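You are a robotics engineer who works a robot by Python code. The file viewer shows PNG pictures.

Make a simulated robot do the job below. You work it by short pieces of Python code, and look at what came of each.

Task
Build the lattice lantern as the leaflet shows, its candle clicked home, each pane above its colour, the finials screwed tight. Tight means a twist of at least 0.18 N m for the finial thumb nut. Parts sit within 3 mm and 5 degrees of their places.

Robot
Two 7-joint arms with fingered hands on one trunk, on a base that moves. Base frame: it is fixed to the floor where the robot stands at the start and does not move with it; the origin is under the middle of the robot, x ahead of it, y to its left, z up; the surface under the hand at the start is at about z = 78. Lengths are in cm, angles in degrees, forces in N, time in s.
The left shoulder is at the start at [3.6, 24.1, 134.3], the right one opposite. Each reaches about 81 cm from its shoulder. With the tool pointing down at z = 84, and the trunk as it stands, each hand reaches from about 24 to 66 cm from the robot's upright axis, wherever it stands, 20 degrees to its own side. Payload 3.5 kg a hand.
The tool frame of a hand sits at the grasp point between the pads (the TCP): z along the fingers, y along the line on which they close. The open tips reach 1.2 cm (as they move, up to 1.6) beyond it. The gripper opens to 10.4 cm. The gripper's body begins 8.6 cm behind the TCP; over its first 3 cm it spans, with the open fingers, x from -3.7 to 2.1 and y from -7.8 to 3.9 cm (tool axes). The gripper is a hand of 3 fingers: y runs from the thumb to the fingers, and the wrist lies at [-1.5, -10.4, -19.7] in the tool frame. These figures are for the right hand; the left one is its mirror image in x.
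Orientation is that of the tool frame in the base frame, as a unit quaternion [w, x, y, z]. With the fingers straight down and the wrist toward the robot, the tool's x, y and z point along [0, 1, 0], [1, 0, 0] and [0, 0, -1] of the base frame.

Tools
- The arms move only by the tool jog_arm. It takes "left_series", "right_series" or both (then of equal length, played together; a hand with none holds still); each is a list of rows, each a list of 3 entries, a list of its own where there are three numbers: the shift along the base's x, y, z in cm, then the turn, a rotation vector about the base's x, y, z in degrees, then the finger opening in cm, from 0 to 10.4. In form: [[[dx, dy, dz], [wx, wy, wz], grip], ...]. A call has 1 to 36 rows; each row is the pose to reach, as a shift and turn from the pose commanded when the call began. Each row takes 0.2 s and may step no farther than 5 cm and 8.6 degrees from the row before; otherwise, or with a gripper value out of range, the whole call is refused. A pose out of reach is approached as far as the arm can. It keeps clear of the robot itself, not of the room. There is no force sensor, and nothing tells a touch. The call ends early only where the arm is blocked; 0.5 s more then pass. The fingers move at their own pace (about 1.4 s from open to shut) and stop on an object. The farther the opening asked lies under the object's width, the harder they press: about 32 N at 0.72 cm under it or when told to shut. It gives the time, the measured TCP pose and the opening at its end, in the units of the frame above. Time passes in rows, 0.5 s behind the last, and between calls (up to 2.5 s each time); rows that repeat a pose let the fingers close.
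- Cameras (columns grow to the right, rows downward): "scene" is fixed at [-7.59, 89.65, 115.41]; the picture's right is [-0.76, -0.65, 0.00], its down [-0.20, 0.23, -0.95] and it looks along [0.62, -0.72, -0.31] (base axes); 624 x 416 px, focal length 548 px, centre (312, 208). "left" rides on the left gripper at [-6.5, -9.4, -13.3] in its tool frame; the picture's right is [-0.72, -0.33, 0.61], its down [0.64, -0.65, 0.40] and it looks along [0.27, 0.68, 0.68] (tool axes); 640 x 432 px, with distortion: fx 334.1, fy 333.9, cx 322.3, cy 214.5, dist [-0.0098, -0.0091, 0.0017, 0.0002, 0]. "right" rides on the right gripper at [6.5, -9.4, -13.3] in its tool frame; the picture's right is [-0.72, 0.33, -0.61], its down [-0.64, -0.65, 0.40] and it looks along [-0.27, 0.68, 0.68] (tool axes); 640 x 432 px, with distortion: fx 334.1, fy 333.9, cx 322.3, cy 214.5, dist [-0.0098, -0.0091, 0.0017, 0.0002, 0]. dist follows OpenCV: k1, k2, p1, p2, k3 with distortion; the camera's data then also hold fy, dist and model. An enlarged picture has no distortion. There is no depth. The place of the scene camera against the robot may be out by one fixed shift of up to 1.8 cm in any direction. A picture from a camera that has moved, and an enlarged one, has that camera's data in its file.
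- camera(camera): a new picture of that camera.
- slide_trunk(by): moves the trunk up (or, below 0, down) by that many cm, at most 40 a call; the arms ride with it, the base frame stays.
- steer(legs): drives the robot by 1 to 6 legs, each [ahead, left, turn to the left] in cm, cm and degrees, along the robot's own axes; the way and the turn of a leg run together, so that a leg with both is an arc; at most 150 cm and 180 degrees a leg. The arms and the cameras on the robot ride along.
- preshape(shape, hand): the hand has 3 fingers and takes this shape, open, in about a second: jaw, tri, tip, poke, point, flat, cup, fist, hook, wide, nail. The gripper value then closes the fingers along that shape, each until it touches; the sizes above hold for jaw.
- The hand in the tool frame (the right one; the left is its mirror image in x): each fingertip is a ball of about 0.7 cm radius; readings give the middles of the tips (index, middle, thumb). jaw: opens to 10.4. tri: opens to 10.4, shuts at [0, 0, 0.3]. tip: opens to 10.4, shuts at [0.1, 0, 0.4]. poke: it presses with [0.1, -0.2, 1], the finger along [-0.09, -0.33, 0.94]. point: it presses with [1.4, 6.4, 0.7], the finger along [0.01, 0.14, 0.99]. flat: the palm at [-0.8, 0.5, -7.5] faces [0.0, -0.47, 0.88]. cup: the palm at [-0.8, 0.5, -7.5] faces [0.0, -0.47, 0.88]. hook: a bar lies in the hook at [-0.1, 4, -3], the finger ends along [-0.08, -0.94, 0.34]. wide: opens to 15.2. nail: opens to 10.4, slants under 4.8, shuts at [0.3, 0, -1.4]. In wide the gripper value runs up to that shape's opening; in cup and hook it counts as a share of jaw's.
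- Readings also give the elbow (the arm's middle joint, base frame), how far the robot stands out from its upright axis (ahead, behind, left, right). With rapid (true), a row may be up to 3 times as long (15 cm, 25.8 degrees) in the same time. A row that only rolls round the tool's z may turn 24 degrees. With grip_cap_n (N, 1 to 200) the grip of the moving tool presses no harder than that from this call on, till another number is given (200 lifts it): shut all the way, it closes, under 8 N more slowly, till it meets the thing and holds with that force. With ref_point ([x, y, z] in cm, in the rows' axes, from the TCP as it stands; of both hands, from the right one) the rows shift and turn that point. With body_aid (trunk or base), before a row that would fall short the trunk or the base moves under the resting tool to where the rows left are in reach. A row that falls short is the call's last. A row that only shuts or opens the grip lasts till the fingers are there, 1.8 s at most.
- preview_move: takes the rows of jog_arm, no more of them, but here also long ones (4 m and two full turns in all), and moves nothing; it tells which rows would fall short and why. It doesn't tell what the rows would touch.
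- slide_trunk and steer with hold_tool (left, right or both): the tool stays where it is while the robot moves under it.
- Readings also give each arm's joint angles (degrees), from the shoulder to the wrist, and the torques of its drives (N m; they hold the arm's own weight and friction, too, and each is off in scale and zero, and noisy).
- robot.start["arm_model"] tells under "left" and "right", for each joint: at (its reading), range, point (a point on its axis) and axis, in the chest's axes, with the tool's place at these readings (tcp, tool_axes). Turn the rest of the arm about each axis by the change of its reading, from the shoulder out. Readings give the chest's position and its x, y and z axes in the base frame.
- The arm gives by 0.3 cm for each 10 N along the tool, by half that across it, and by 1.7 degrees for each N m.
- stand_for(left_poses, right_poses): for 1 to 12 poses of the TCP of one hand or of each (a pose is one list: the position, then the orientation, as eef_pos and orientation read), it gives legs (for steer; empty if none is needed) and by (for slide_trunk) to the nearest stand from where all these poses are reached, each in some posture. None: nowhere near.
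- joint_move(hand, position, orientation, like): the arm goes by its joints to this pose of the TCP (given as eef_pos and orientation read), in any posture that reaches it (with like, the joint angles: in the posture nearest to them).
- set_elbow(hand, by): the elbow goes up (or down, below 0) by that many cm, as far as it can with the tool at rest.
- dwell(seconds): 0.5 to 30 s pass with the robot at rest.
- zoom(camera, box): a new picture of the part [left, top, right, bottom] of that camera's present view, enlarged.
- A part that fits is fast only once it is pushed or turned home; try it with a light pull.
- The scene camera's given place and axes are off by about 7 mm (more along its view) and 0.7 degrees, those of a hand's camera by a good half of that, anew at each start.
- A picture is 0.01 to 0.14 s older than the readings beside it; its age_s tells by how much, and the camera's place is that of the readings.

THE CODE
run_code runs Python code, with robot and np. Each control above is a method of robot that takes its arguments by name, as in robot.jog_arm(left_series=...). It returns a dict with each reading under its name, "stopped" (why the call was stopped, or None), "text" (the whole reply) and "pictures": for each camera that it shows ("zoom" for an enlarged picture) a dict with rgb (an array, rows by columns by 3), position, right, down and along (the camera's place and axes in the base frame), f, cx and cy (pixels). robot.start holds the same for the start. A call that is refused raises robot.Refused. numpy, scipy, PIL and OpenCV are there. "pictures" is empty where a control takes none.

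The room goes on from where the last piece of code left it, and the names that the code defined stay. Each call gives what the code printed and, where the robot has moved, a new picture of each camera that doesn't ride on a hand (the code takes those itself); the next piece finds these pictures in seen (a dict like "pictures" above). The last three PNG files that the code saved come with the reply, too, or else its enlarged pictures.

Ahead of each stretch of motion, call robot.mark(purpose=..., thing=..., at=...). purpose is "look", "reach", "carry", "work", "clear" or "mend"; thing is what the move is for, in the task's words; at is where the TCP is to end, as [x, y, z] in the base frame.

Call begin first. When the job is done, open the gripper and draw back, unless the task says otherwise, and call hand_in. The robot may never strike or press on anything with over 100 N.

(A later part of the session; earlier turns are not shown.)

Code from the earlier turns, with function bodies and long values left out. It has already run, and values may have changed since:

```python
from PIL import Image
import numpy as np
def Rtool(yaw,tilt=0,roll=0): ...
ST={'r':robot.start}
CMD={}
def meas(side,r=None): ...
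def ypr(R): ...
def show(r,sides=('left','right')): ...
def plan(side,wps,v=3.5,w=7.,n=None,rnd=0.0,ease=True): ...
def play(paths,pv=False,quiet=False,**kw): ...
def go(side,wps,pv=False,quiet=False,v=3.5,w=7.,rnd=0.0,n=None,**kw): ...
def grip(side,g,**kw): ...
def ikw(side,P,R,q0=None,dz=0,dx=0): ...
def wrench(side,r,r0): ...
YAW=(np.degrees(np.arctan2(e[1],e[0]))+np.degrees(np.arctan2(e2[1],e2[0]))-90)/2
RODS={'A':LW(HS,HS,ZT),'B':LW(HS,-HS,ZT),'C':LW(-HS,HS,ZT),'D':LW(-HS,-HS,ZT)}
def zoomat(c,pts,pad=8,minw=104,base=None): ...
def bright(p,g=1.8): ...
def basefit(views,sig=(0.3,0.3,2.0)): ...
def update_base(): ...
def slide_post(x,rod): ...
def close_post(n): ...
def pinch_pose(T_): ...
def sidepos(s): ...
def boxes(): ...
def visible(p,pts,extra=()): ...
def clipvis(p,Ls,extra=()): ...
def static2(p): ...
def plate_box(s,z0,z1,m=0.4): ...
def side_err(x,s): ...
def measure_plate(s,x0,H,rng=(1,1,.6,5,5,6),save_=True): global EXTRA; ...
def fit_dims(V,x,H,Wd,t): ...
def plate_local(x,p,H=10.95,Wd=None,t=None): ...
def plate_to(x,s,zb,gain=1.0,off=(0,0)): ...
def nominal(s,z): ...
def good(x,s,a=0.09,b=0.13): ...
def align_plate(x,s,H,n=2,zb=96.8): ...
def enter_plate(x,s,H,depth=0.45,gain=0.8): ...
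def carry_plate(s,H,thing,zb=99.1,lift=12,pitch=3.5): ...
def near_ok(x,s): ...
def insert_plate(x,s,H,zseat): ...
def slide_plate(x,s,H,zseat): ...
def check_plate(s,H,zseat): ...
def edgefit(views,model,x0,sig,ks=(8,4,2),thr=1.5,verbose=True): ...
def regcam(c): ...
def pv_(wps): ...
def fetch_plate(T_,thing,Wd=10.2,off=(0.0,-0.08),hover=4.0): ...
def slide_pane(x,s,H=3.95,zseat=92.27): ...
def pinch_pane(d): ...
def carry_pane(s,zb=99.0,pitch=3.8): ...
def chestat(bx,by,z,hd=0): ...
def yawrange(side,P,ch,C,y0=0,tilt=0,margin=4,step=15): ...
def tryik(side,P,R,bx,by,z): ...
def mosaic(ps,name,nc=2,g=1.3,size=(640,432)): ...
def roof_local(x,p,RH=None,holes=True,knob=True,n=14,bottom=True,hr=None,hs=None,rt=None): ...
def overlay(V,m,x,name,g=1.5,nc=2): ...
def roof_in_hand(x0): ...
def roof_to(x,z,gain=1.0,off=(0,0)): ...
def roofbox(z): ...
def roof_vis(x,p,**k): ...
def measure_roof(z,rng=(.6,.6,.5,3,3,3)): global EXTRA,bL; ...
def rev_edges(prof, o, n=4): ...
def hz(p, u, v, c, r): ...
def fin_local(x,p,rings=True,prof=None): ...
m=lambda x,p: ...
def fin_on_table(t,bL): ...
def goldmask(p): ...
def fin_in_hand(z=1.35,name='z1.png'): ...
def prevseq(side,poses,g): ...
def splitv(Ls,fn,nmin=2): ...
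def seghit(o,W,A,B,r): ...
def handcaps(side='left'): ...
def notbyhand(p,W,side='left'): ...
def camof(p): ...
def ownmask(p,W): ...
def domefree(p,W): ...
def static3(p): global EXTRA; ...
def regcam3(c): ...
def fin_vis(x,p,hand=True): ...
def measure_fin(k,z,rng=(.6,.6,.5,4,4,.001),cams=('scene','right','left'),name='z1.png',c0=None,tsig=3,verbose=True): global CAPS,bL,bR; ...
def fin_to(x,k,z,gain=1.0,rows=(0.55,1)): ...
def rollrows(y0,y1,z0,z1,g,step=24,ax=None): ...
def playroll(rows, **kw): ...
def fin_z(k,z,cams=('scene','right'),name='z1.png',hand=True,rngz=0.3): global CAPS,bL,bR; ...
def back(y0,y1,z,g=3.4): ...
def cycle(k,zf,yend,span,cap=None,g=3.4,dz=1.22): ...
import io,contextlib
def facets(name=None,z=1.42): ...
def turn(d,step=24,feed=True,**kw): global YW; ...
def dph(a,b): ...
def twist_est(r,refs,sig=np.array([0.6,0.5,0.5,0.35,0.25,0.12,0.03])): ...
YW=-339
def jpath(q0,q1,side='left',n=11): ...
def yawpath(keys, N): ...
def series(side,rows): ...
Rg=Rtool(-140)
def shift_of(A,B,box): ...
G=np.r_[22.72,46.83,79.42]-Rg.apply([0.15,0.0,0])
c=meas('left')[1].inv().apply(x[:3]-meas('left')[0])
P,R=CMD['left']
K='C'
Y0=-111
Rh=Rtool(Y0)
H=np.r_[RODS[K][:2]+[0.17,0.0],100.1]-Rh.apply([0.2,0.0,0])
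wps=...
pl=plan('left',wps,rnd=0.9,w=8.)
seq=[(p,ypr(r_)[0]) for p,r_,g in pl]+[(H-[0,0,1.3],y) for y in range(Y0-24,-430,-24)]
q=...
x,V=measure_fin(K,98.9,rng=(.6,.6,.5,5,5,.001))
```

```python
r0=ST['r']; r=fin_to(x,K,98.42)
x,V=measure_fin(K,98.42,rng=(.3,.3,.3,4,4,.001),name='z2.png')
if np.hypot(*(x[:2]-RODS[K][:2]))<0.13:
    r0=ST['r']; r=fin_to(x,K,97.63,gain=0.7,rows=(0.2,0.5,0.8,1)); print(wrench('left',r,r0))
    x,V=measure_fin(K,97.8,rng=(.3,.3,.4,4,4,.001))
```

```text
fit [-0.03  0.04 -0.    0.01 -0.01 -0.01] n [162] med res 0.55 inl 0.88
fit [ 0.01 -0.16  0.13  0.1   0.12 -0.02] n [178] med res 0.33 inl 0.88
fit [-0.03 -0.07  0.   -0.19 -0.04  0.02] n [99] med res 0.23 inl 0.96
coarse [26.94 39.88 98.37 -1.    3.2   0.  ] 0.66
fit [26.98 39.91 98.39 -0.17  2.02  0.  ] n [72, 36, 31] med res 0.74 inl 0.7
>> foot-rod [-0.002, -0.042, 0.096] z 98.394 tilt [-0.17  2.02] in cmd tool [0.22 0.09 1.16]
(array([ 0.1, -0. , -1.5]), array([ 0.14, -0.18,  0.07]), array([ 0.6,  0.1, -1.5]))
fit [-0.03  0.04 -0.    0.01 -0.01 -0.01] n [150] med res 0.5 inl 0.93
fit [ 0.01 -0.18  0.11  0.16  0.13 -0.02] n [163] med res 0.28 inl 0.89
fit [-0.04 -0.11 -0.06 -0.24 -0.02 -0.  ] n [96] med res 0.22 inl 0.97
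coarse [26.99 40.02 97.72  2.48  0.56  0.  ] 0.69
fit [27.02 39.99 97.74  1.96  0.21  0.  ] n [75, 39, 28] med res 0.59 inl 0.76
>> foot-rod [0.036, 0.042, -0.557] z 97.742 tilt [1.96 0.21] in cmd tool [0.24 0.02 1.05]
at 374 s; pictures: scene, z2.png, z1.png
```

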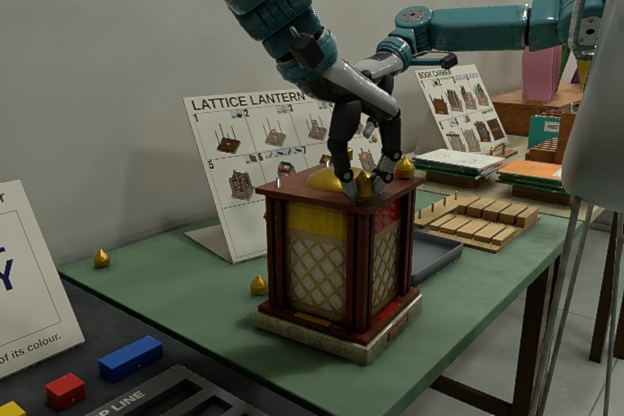

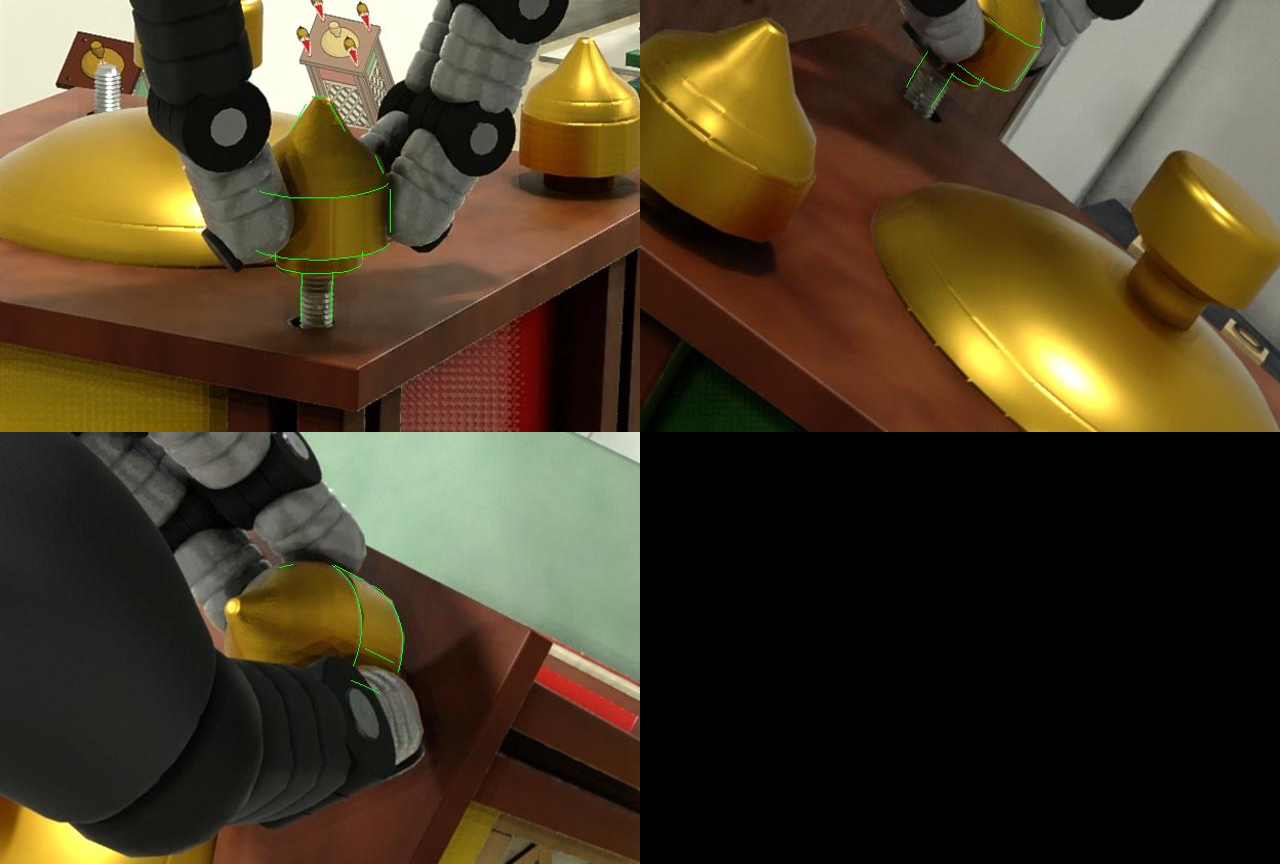

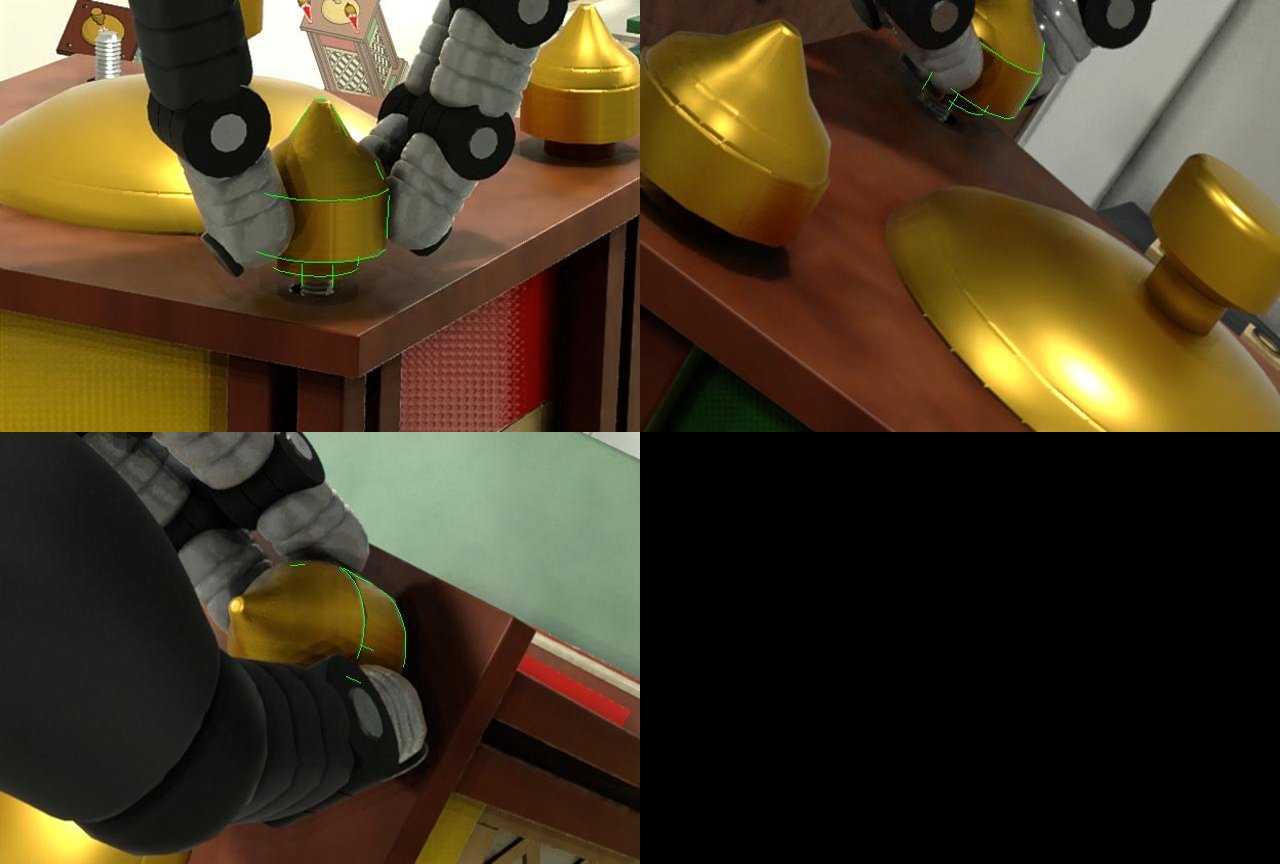

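```python
P,R=CMD['left']; OFF=np.array([0.18,0.0,0]); AX=P+R.apply(OFF); print(AX,RODS[K]); ZC=P[2]
robot.mark(purpose='work',thing='finial',at=AX.tolist())
r=playroll(rollrows(-111,-363,ZC,ZC-0.1,0.0)); show(r,('left',)); update_base(); x=fin_z(K,97.7); TOT=252
```

```text
[26.97 40.04 98.79] [26.98 39.95 98.3 ]
t 376.3 stopped: None
left P [26.89 39.71 98.91] ypr [-3.08  0.16  0.17] w 1.68 | cmd [26.96 39.86 98.69] [-3. -0.  0.] 
   q [94.9, 25.2, -138.2, 133.9, -158.8, 76.8, -50.3] elbow [25.22, 62.43, 135.73] 
   tq [10.59, 1.21, 2.35, 1.49, 0.07, 0.6, -0.16] tips [[-0.67, 1.34, 0.41], [1.14, 1.54, 0.24], [-0.07, -1.68, 0.37]]
chest [-5.28, 27.2, 136.42] pitch 2.1 base [-6.48, 27.63, 0.1]
fit [ 0.03 -0.01  0.03] n [105, 89] med res 0.52 inl 0.77
>> z 97.684 xy [ 0.01 -0.04] tilt [0.48 0.3 ] cmd z - foot 1.01
at 376 s; pictures: scene, z1.png
```

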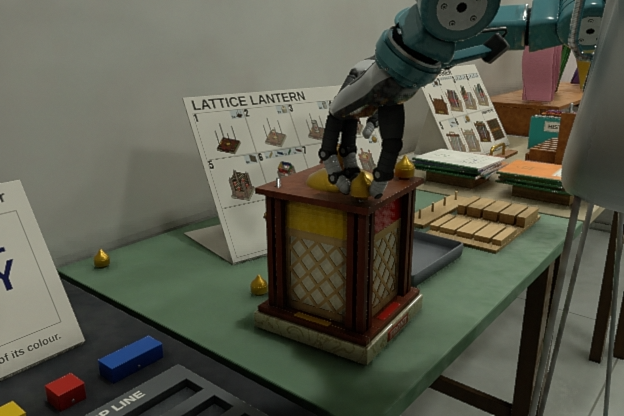

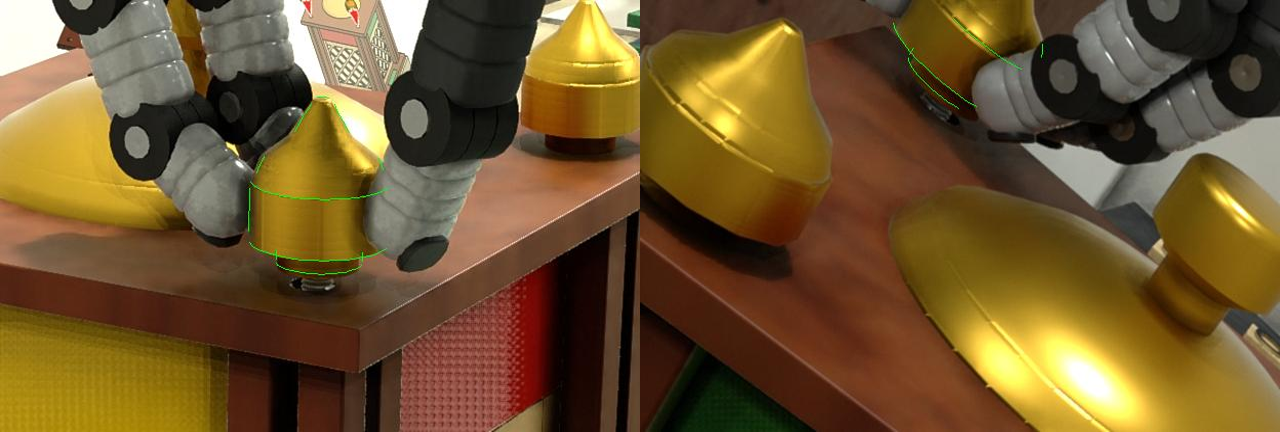

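```python
AX=np.array([27.02,40.03,98.7]); zf=97.68
for i in range(4):
    r=cycle(K,zf,-363,264,dz=1.17); TOT+=264; update_base(); x=fin_z(K,zf-0.073,rngz=0.2); ze=zf-0.0733
    if r['stopped'] or abs(x[2]-ze)>0.05: print('check'); break
    zf=0.6*ze+0.4*x[2]
print(TOT,zf)
```

```text
Traceback (most recent call last):
  File "code195", line 3, in <module>
    r=cycle(K,zf,-363,264,dz=1.17); TOT+=264; update_base(); x=fin_z(K,zf-0.073,rngz=0.2); ze=zf-0.0733
  File "code176", line 4, in cycle
    r=playroll([(P,R,g)]+b+[(b[-1][0],b[-1][1],0.0)]+f,**kw)
  File "code168", line 14, in playroll
    r=robot.jog_arm(left_series=ser,**kw); ST['r']=r; LOG.append(r); CMD['left']=rows[-1][:2]; GR['left']=rows[-1][2]
Refused: row 2 steps farther than a row can; nothing moved
at 376 s; pictures: scene
```

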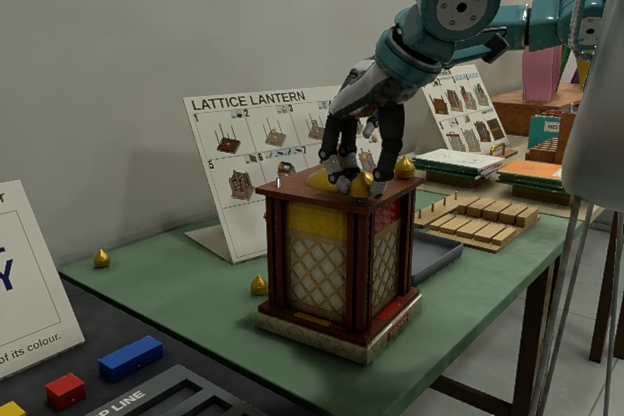

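```python
def backrows(y0,y1,z,g=3.4):
    P,R=CMD['left']; b=rollrows(y0,y1,z,z,g); d=P-(np.r_[AX[:2],z]-R.apply(OFF)); n=len(b)
    return [(P,R,g)]+[(p+d*max(0,1-(i+1)/min(n,4)),r_,g_) for i,(p,r_,g_) in enumerate(b)]
def cycle(k,zf,yend,span,cap=None,g=3.4,dz=1.2,fwd=None):
    z=zf+dz; b=backrows(yend,yend+span,z,g); fwd=span if fwd is None else fwd; f=rollrows(yend+span,yend+span-fwd,z,z-0.1*fwd/360,0.0) if fwd else []
    kw={} if cap is None else dict(grip_cap_n=cap)
    r=playroll(b+[(b[-1][0],b[-1][1],0.0)]+f,**kw)
    print('t',r['time'],'q',r['left_joint angles'],'tq',r['left_joint torques'],'yaw',ypr(meas('left')[1])[0].round(2),'w',r['left_width'],r['left_fingertips']); return r
FREE=[]
for i in range(4):
    r=cycle(K,zf,-363,264,dz=1.17); TOT+=264; FREE.append(r); update_base(); x=fin_z(K,zf-0.073,rngz=0.2); ze=zf-0.0733
    if r['stopped'] or abs(x[2]-ze)>0.05: print('check'); break
    zf=0.6*ze+0.4*x[2]
print(TOT,zf)
```

```text
t 383.6 q [95.0, 25.3, -138.6, 133.7, -159.2, 76.3, -50.5] tq [11.93, 1.46, 2.92, 0.68, -0.27, 0.9, -0.15] yaw -3.32 w 1.87 [[-0.65, 1.45, 0.43], [1.14, 1.54, 0.24], [-0.22, -1.72, 0.21]]
fit [ 0.03 -0.02 -0.05] n [105, 85] med res 0.55 inl 0.83
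>> z 97.619 xy [ 0.03 -0.02] tilt [0.61 0.29] cmd z - foot 1.157
t 391.1 q [95.1, 25.1, -138.6, 133.7, -158.8, 76.2, -50.3] tq [12.28, 1.99, 2.99, 0.15, -0.49, 1.57, -0.17] yaw -2.92 w 1.75 [[-0.63, 1.35, 0.32], [1.07, 1.5, 0.39], [-0.22, -1.8, 0.27]]
fit [ 0.02 -0.03 -0.18] n [105, 95] med res 0.74 inl 0.76
base moved [-0.   -0.01 -0.15] now [33.47 34.97 98.3 ] 7.39
>> z 97.547 xy [ 0.01 -0.03] tilt [0.52 0.18] cmd z - foot 1.162
t 398.0 q [95.5, 25.3, -138.7, 134.0, -158.7, 76.2, -50.3] tq [11.24, 1.34, 3.17, 0.37, -0.47, 1.0, -0.12] yaw -3.16 w 1.92 [[-0.72, 1.52, 0.42], [1.17, 1.5, 0.27], [-0.22, -1.8, 0.27]]
fit [ 0.02 -0.02  0.04] n [107, 89] med res 0.69 inl 0.79
>> z 97.466 xy [ 0.01 -0.03] tilt [0.72 0.28] cmd z - foot 1.172
t 405.5 q [94.8, 24.8, -139.2, 133.2, -159.5, 75.8, -50.2] tq [11.5, 0.26, 4.09, 2.31, -0.34, 0.06, 0.05] yaw -3.49 w 1.73 [[-0.75, 1.51, 0.45], [1.13, 1.43, 0.34], [-0.22, -1.69, 0.27]]
fit [ 0.02 -0.02 -0.02] n [106, 95] med res 0.7 inl 0.76
>> z 97.422 xy [ 0.01 -0.  ] tilt [0.18 0.02] cmd z - foot 1.142
1308 97.40526131236066
at 406 s; pictures: scene, z1.png
```

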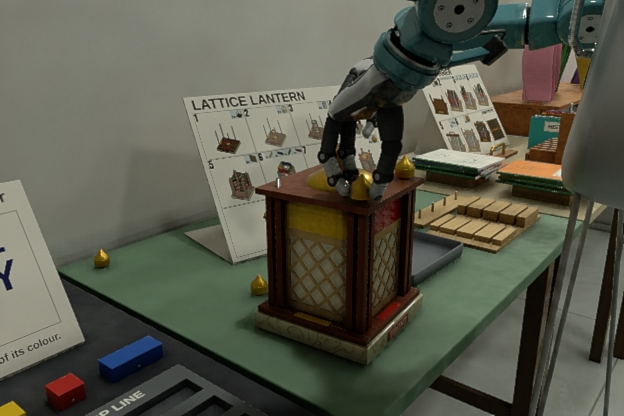

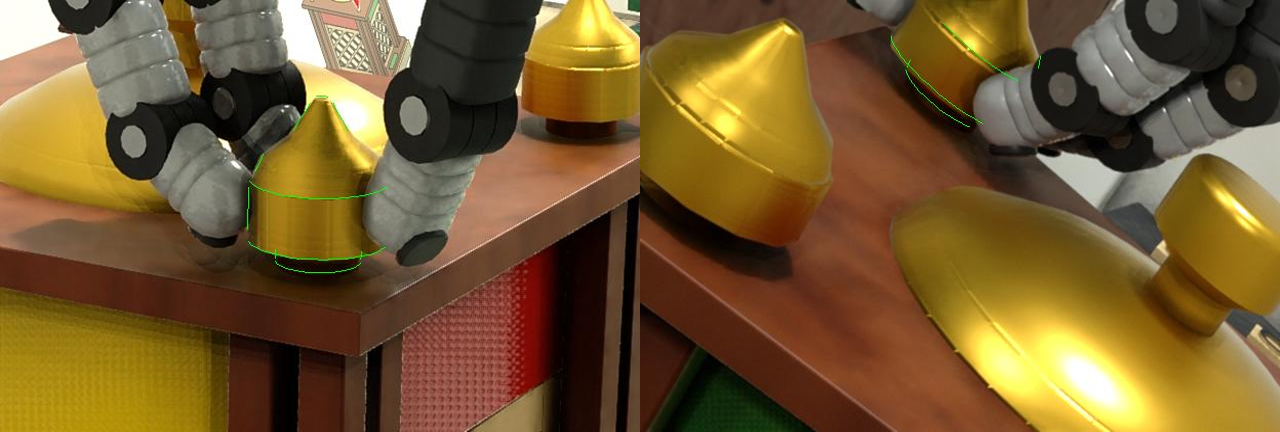

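```python
def tighten(y0,ymin,first,lag0=0,target=34):
    global YW
    YW=y0; c0=YAW; ph0,_=facets(); lag=lag0; tot=0; d=first
    while YW-d>=ymin-0.01:
        r=turn(d,step=24 if d>=24 else 9,feed=(lag<8)); update_base(); ph,p=facets('z1.png'); dl=(ph-ph0+4)%30-4; ph0=ph; lag+=dl; tot+=d-dl
        print('   >>> step',d,'lag',lag,'finial turned',tot,'arm gives',round((ypr(meas('left')[1])[0]-YW+180)%360-180,2))
        if r['stopped'] or abs(YAW-c0)>0.5: print('lantern turned / stop'); break
        if lag>=target: break
        d=24 if lag<20 else 15
        if 6<=YW-ymin<d: d=YW-ymin
    return lag,tot
r=cycle(K,97.39,-363,264,cap=30,dz=1.15,fwd=0)
lag,tot=tighten(-99,-363,72)
```

```text
t 410.6 q [69.3, 50.7, -97.3, 111.0, -84.0, 44.6, 129.9] tq [11.25, 2.86, 6.72, 0.98, 0.13, -0.44, -0.08] yaw -99.18 w 1.43 [[-0.8, 1.25, 0.38], [1.03, 1.5, 0.44], [-0.06, -1.48, 0.26]]
facet phase in hand 20.0 each [20 27] contrast 0.3 centre in tool [0.53 0.35 1.42]
yaw -171 meas [-171.08    0.01    0.16] tq [13.2, 0.87, 5.29, 1.22, 0.57, 0.4, 0.0] w 1.37 [[-0.82, 1.14, 0.38], [1.01, 1.63, 0.42], [0.03, -1.61, 0.25]]
fit [ 0.03 -0.01  0.05] n [107, 96] med res 0.69 inl 0.78
facet phase in hand 19.0 each [19  5] contrast 0.3 centre in tool [0.54 0.29 1.42]
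   >>> step 72 lag -1.0 finial turned 73.0 arm gives -0.08
yaw -195 meas [165.14  -0.14  -0.18] tq [12.77, -0.2, 4.55, 1.2, 0.73, 0.97, 0.06] w 1.31 [[-0.82, 1.14, 0.38], [1.02, 1.47, 0.37], [0.03, -1.61, 0.25]]
fit [ 0.03 -0.01  0.11] n [107, 100] med res 0.54 inl 0.79
base moved [0.01 0.01 0.14] now [33.48 34.98 98.3 ] 7.53
facet phase in hand 25.0 each [28 21] contrast 0.06 centre in tool [-0.15  0.55  1.42]
   >>> step 24 lag 5.0 finial turned 91.0 arm gives 0.14
yaw -219 meas [140.82  -0.15  -0.31] tq [12.75, -0.99, 4.76, 1.49, 0.93, 0.54, -0.11] w 1.35 [[-0.47, 1.22, 0.36], [1.11, 1.28, 0.36], [-0.37, -1.62, 0.26]]
fit [ 0.02 -0.02 -0.05] n [106, 92] med res 0.59 inl 0.79
facet phase in hand 6.0 each [6 1] contrast 0.16 centre in tool [ 0.44 -0.18  1.42]
   >>> step 24 lag 16.0 finial turned 104.0 arm gives -0.18
yaw -243 meas [116.93  -0.11  -0.45] tq [11.86, -1.42, 5.27, 1.22, 1.11, 0.45, -0.15] w 1.27 [[-0.47, 1.22, 0.36], [1.24, 1.31, 0.28], [-0.37, -1.62, 0.26]]
fit [ 0.02 -0.02 -0.03] n [107, 89] med res 0.52 inl 0.77
facet phase in hand 2.0 each [ 2 28] contrast 0.22 centre in tool [ 0.58 -0.24  1.42]
   >>> step 24 lag 12.0 finial turned 132.0 arm gives -0.07
yaw -267 meas [92.98 -0.24 -0.45] tq [10.34, -1.09, 3.87, 2.41, 1.77, 0.72, -0.31] w 1.24 [[-0.47, 1.22, 0.36], [1.19, 1.26, 0.45], [-0.21, -1.64, 0.32]]
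fit [ 0.01 -0.02 -0.24] n [107, 90] med res 0.51 inl 0.82
base moved [-0.01 -0.   -0.21] now [33.47 34.98 98.3 ] 7.32
facet phase in hand 0.0 each [0 0] contrast 0.28 centre in tool [ 0.57 -0.03  1.42]
   >>> step 24 lag 10.0 finial turned 158.0 arm gives -0.02
yaw -291 meas [68.8  -0.14 -0.49] tq [10.13, 0.62, 3.12, 2.64, 1.74, 0.87, -0.36] w 1.32 [[-0.47, 1.22, 0.36], [1.04, 1.5, 0.41], [0.13, -1.57, 0.21]]
fit [ 0.02 -0.02 -0.05] n [107, 87] med res 0.54 inl 0.85
facet phase in hand 23.0 each [23 23] contrast 0.35 centre in tool [ 0.55 -0.09  1.42]
   >>> step 24 lag 33.0 finial turned 159.0 arm gives -0.2
yaw -306 meas [54.   -0.01 -0.72] tq [9.28, 1.06, 1.77, 3.28, 2.23, 1.13, -0.48] w 1.32 [[-0.47, 1.22, 0.36], [1.04, 1.5, 0.41], [0.13, -1.57, 0.21]]
fit [ 0.02 -0.02 -0.04] n [107, 94] med res 0.51 inl 0.84
facet phase in hand 24.0 each [24 24] contrast 0.4 centre in tool [ 0.44 -0.11  1.42]
   >>> step 15 lag 34.0 finial turned 173.0 arm gives -0.0
at 416 s; pictures: scene, z1.png
```

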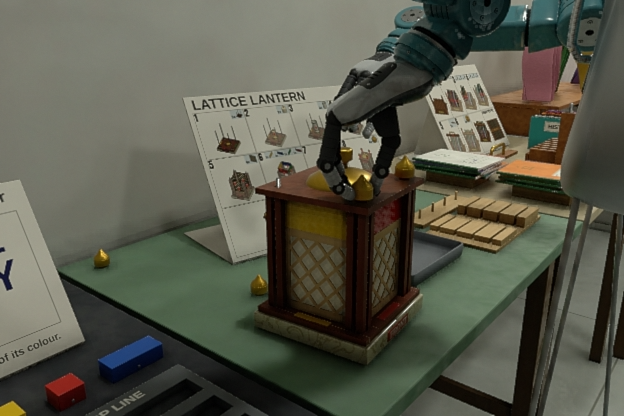

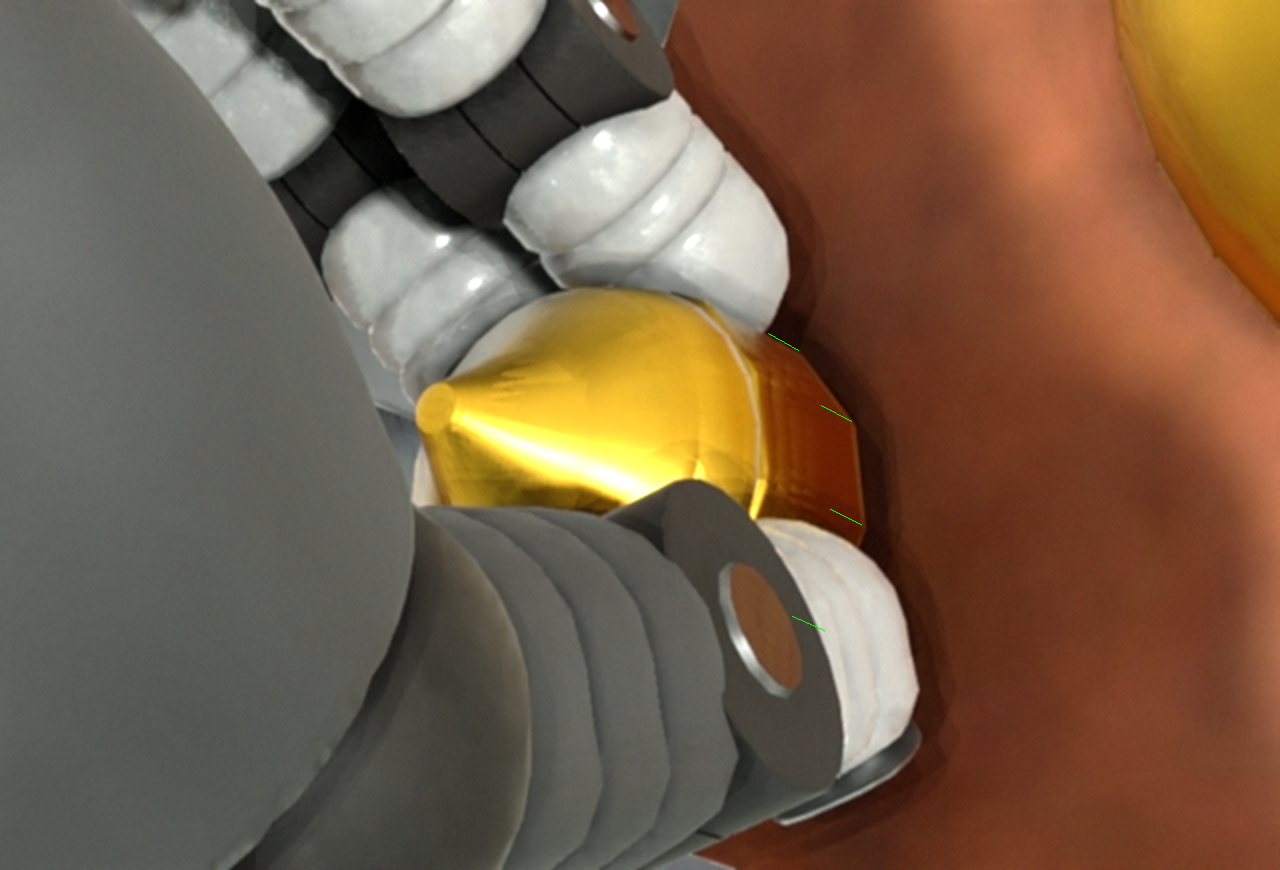

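```python
x=fin_z(K,97.36,rngz=0.2); show(ST['r'],('left',))
a=zoomat('scene',[RODS[K]+[a_,a_,h] for a_ in (-1,1) for h in (-1.5,2)]); Image.fromarray(np.asarray(bright(a,1.8)['rgb']).astype(np.uint8)[60:340,110:510]).resize((1200,840),Image.BICUBIC).save('z2.png')
```

```text
>> z 97.369 xy [ 0.01 -0.01] tilt [ 0.31 -0.02] cmd z - foot 1.137
t 416.0 stopped: None
left P [27.37 39.81 98.68] ypr [54.   -0.01 -0.72] w 1.32 | cmd [27.17 39.92 98.51] [54. -0.  0.] 
   q [89.6, 11.5, -125.8, 118.5, -119.7, 96.1, -10.3] elbow [26.81, 54.64, 133.24] 
   tq [9.28, 1.06, 1.77, 3.28, 2.23, 1.13, -0.48] tips [[-0.47, 1.22, 0.36], [1.04, 1.5, 0.41], [0.13, -1.57, 0.21]]
chest [-5.05, 27.18, 136.23] pitch 2.1 base [-6.48, 27.62, 0.1]
at 416 s; pictures: z1.png, z2.png
```

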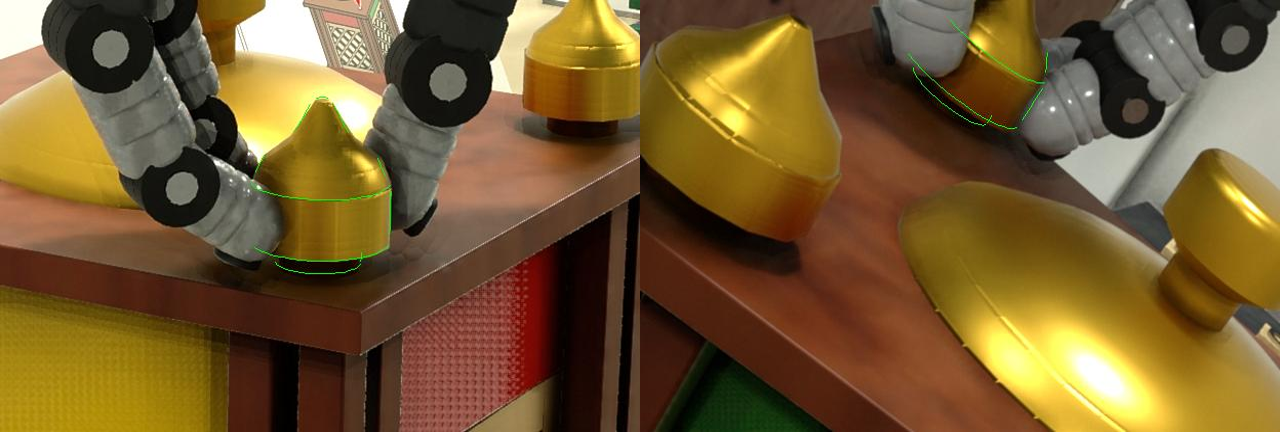

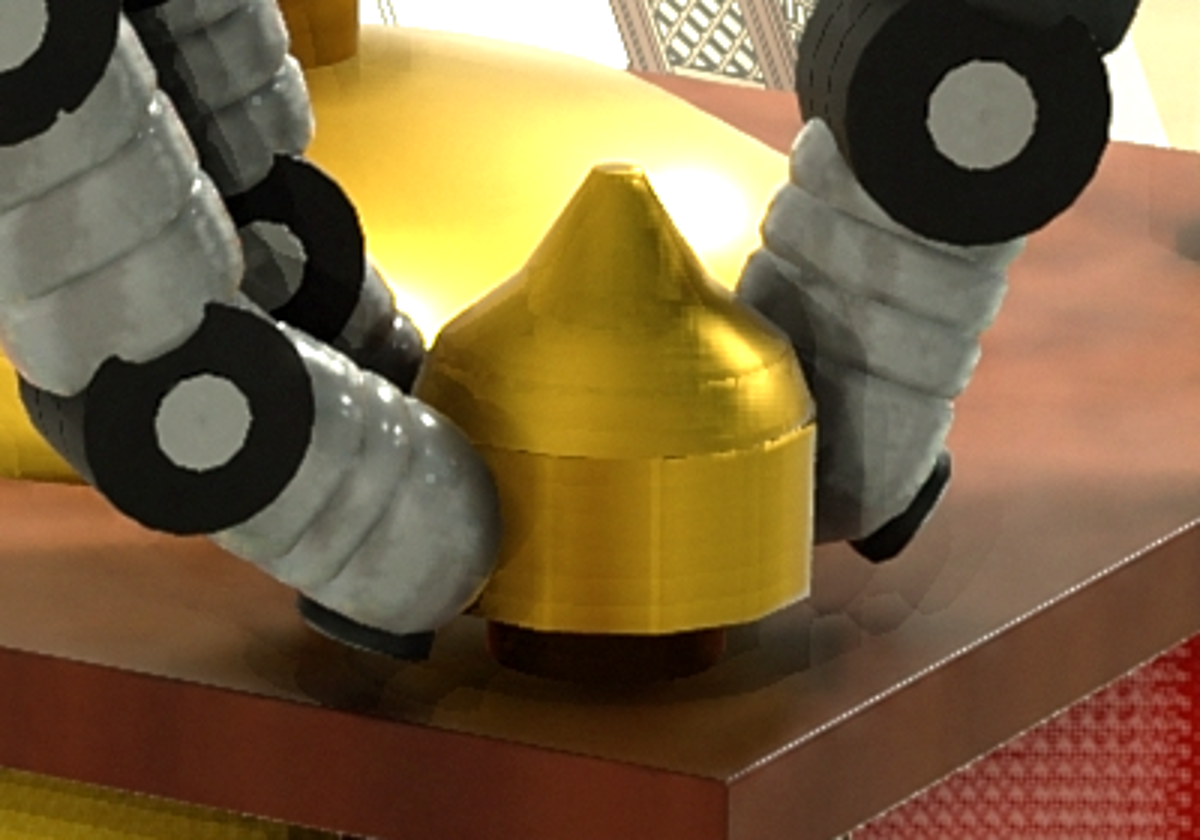

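```python
rl=ST['r']; r=grip('left',3.3,quiet=True); twist_est(rl,[r]); print('yaw loaded/free',ypr(meas('left',rl)[1]),ypr(meas('left')[1]),meas('left')[0]); ph,_=facets(z=1.3); print('world phase',(ph+YW)%30)
r=playroll(backrows(-306,-210,97.36+1.27,3.3)[1:]); YW=-210; show(r,('left',))
ph,_=facets('z1.png',z=1.4); print('world phase',(ph+YW)%30)
```

```text
dt [-2.78  0.56 -2.83  2.53  2.41  0.59 -0.52] F [-8.7  6.3  1.4] twist (cw) 0.15 +- 0.07
yaw loaded/free [54.   -0.01 -0.72] [53.89 -0.26 -0.32] [27.04 39.99 98.72]
facet phase in hand 23.0 each [23 23] contrast 0.52 centre in tool [-0.03 -0.2   1.3 ]
world phase 17.0
t 418.8 stopped: None
left P [27.11 40.29 98.73] ypr [150.16   0.14  -0.21] w 3.32 | cmd [27.11 40.19 98.63] [150.  -0.   0.] 
   q [79.2, 17.3, -107.2, 87.1, -77.1, 96.7, 40.9] elbow [25.3, 57.49, 128.98] 
   tq [13.26, 0.12, 5.24, 0.72, 0.25, 0.45, -0.03] tips [[-0.64, 2.42, 0.37], [1.05, 2.34, 0.38], [0.0, -2.41, 0.34]]
chest [-5.23, 27.21, 136.5] pitch 2.0 base [-6.48, 27.63, 0.1]
facet phase in hand 16.0 each [16 15] contrast 0.42 centre in tool [ 0.49 -0.01  1.4 ]
world phase 16.0
at 419 s; pictures: scene, z1.png
```

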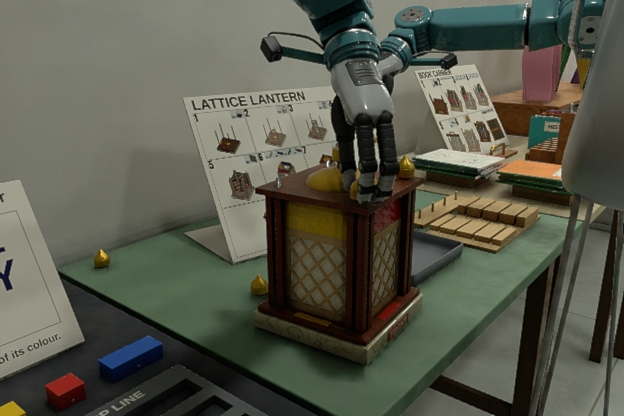

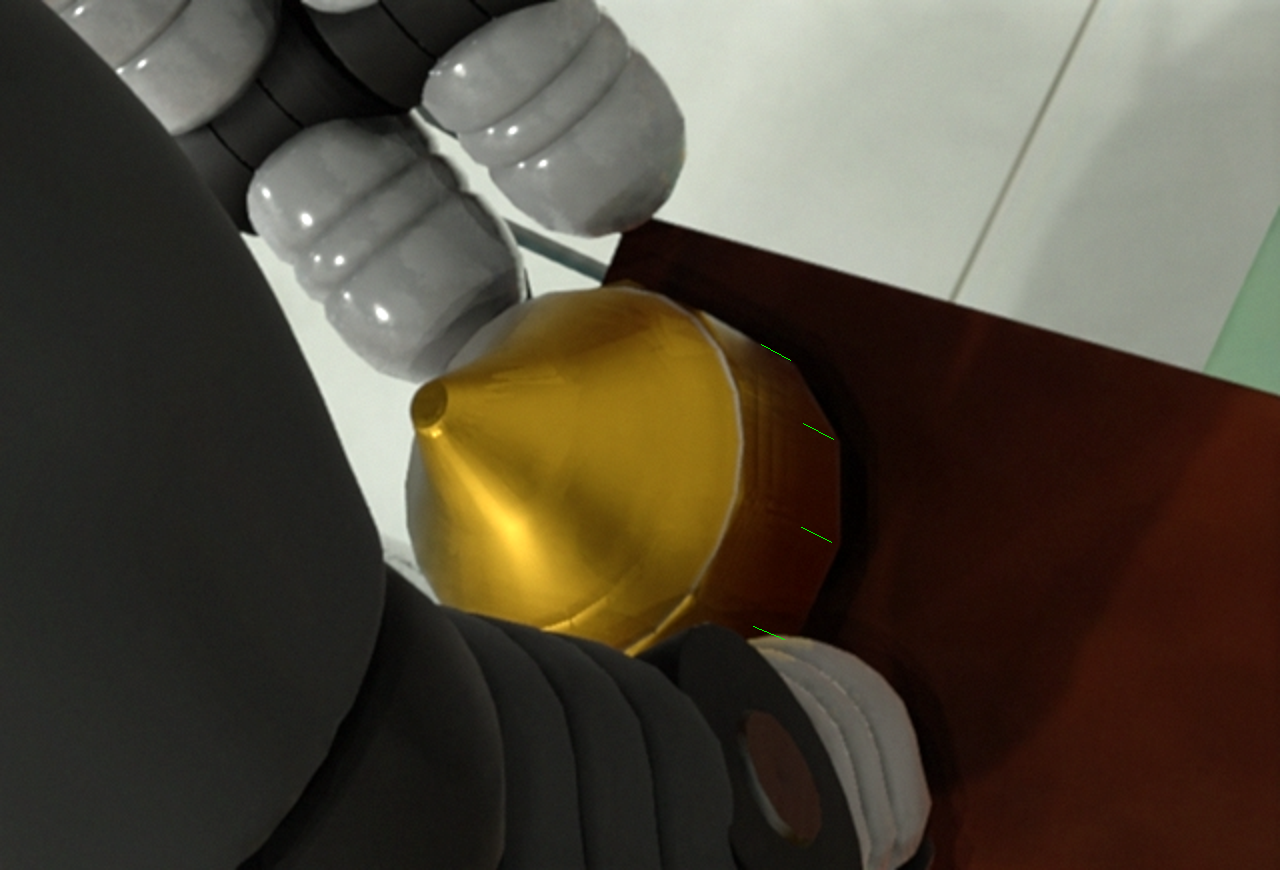

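```python
def facets2(name=None,z=1.4):
    buf=io.StringIO()
    with contextlib.redirect_stdout(buf): ph,p=facets(name,z)
    t=buf.getvalue(); c=np.array([float(v) for v in t.split('[')[-1].split(']')[0].split()]); con=float(t.split('contrast')[1].split()[0])
    return ph,c,con
def recentre(c,off=(0.1,-0.05,0)):
    global AX,OFF
    P,R=CMD['left']; AX=P+R.apply([c[0],c[1],0]); OFF=np.array(off,float); return (np.r_[AX[:2],P[2]]-R.apply(OFF),R)
def tighten(ymin,first=15,target=30,lag=0):
    c0=YAW; ph0,c,con=facets2(); tot=0; d=first; print('start phase',ph0,c,con)
    while YW-d>=ymin-0.01:
        with contextlib.redirect_stdout(io.StringIO()):
            r=turn(d,step=24 if d>=24 else 8.5,feed=False); update_base()
        ph,c,con=facets2('z1.png'); dl=(ph-ph0+9)%30-9; ph0=ph; lag+=dl; tot+=d-dl; T=np.array(r['left_fingertips'])
        print('yaw',YW,'lag',lag,'turned',tot,'| con',con,'centre',c[:2],'thumb x',T[2,0],'w',r['left_width'],'gives',round((ypr(meas('left')[1])[0]-YW+180)%360-180,2),'j7',r['left_joint torques'][6],'lantern',round(YAW,2))
        if r['stopped'] or abs(YAW-c0)>0.6: print('lantern turned / stop'); break
        if lag>=target: break
        d=16
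        if 6<=YW-ymin<d: d=YW-ymin
    return lag,tot
Pn,Rn=recentre([0.46,-0.04]); print(AX)
r=playroll([(Pn,Rn,2.9),(Pn,Rn,0.0)],grip_cap_n=25); print(r['left_width'],r['left_fingertips'])
lag,tot=tighten(-354,first=24)
```

```text
[26.91 39.77 98.63]
1.71 [[-0.7, 1.39, 0.36], [1.14, 0.99, 0.3], [-0.09, -2.01, 0.24]]
start phase 17.0 [ 0.18 -0.2   1.4 ] 0.41
yaw -234 lag 12.0 turned 12.0 | con 0.43 centre [-0.02 -0.41] thumb x -0.34 w 1.48 gives 0.0 j7 0.07 lantern 7.42
yaw -250 lag 13.0 turned 27.0 | con 0.11 centre [-0.4   0.01] thumb x -0.21 w 1.37 gives 0.04 j7 0.05 lantern 7.42
yaw -266 lag 21.0 turned 35.0 | con 0.09 centre [-0.31  0.39] thumb x -0.08 w 1.43 gives 0.13 j7 0.06 lantern 7.17
yaw -282 lag 33.0 turned 39.0 | con 0.47 centre [-0.43 -0.17] thumb x -0.33 w 1.33 gives -0.06 j7 0.11 lantern 7.17
at 424 s; pictures: scene, z1.png
```

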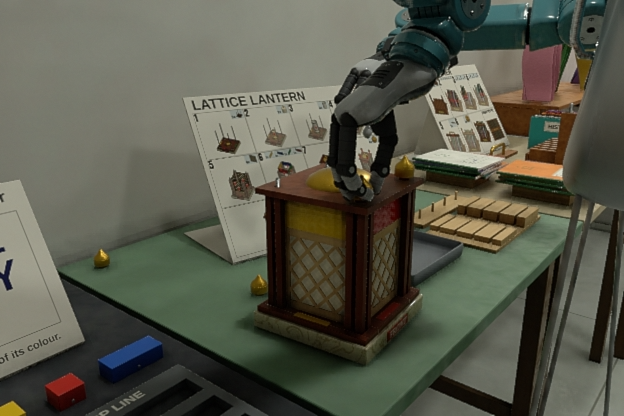

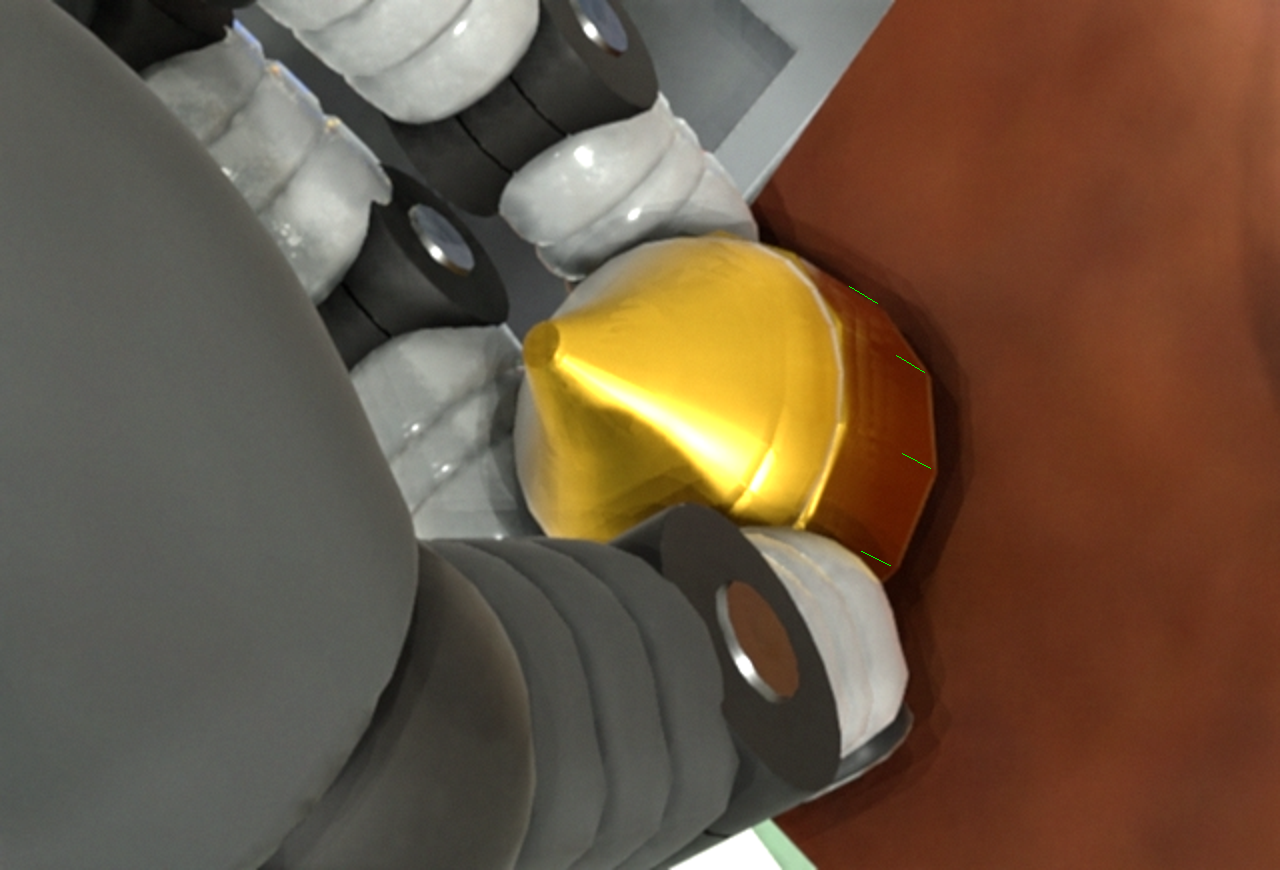

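```python
rl=ST['r']; print(rl['left_fingertips']); r=grip('left',3.4,quiet=True); twist_est(rl,[r]); print('yaw loaded/free',ypr(meas('left',rl)[1]),ypr(meas('left')[1]),meas('left',rl)[0],meas('left')[0]); ph,c,con=facets2('z1.png'); print('world phase',(ph+YW)%30,c,con); update_base()
```

```text
[[-0.61, 1.61, 0.43], [1.13, 0.59, 0.29], [-0.33, -1.68, 0.27]]
dt [ 4.59 -1.21  2.47 -1.26 -2.21 -0.51  0.05] F [ 7.6 -5.7  2.5] twist (cw) 0.32 +- 0.07
yaw loaded/free [77.94  0.19  0.37] [77.83 -0.11 -0.01] [26.59 40.11 98.7 ] [26.92 39.82 98.9 ]
world phase 8.0 [-0.15  0.14  1.4 ] 0.46
fit [ 0.03 -0.01 -0.18] n [107, 93] med res 0.52 inl 0.83
base moved [ 0.01  0.01 -0.15] now [33.5 35.  98.3] 7.02
at 425 s; pictures: scene, z1.png
```

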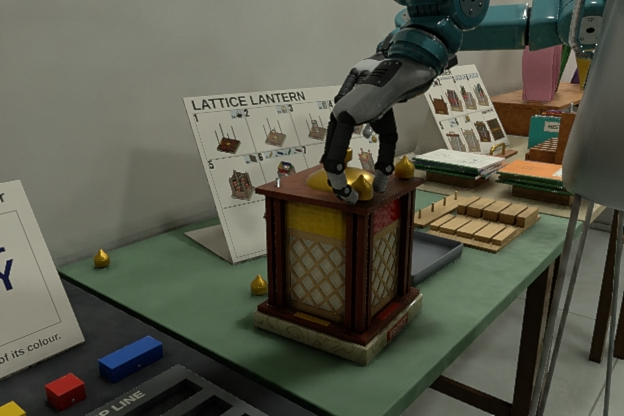

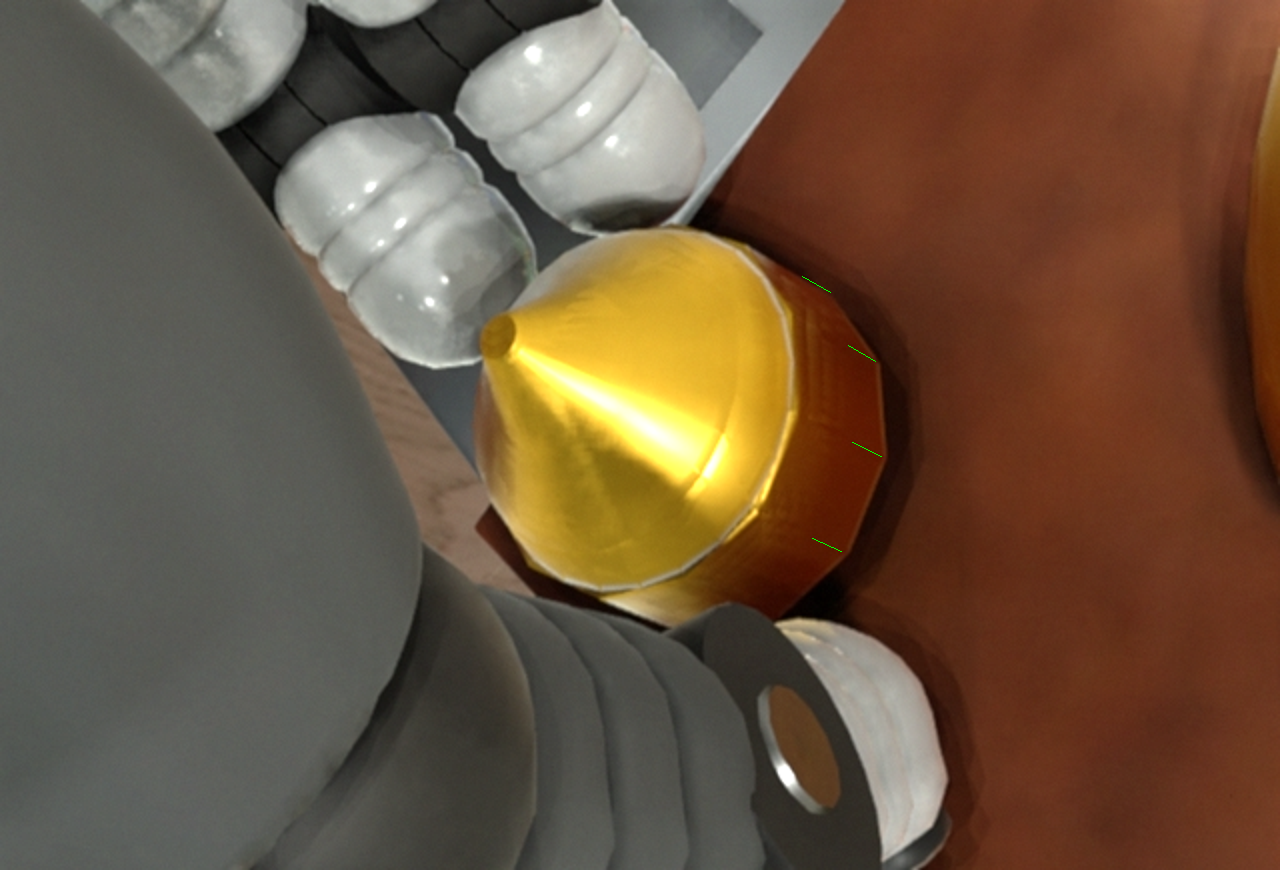

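```python
Pn,Rn=recentre([-0.05,0.12],off=(0.15,0.0,0)); print(AX)
r=playroll([(Pn,Rn,2.9),(Pn,Rn,0.0)],grip_cap_n=25); print(r['left_width'],r['left_fingertips'])
lag,tot=tighten(-354,first=20,target=29)
rl=ST['r']; print(rl['left_fingertips']); r=grip('left',3.8,quiet=True,grip_cap_n=10); twist_est(rl,[r]); print('yaw loaded/free',ypr(meas('left',rl)[1]),ypr(meas('left')[1]),meas('left',rl)[0],meas('left')[0]); ph,c,con=facets2('z2.png'); print('world phase',(ph+YW)%30,c,con); update_base()
```

```text
[27.1  39.9  98.63]
1.95 [[-0.6, 1.68, 0.44], [1.1, 1.58, 0.41], [-0.04, -1.8, 0.22]]
start phase 20.0 [-0.05 -0.17  1.4 ] 0.46
yaw -302 lag 20.0 turned 0.0 | con 0.32 centre [-0.21  0.01] thumb x -0.42 w 1.59 gives 0.2 j7 0.01 lantern 7.02
yaw -318 lag 34.0 turned 2.0 | con 0.25 centre [ 0.22 -0.06] thumb x -0.63 w 1.52 gives 0.35 j7 -0.21 lantern 7.02
[[-0.41, 1.58, 0.44], [1.15, 1.44, 0.29], [-0.63, -1.38, 0.19]]
dt [ 0.08 -0.26  0.33  0.92  0.08 -0.42 -0.23] F [-1.7 -1.   0.6] twist (cw) 0.25 +- 0.07
yaw loaded/free [42.35 -0.    0.  ] [42.1  -0.16 -0.2 ] [27.19 39.79 98.74] [27.03 39.7  98.81]
world phase 8.0 [0.12 0.22 1.4 ] 0.58
fit [ 0.02 -0.02 -0.02] n [107, 94] med res 0.54 inl 0.85
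at 430 s; pictures: scene, z1.png, z2.png
```

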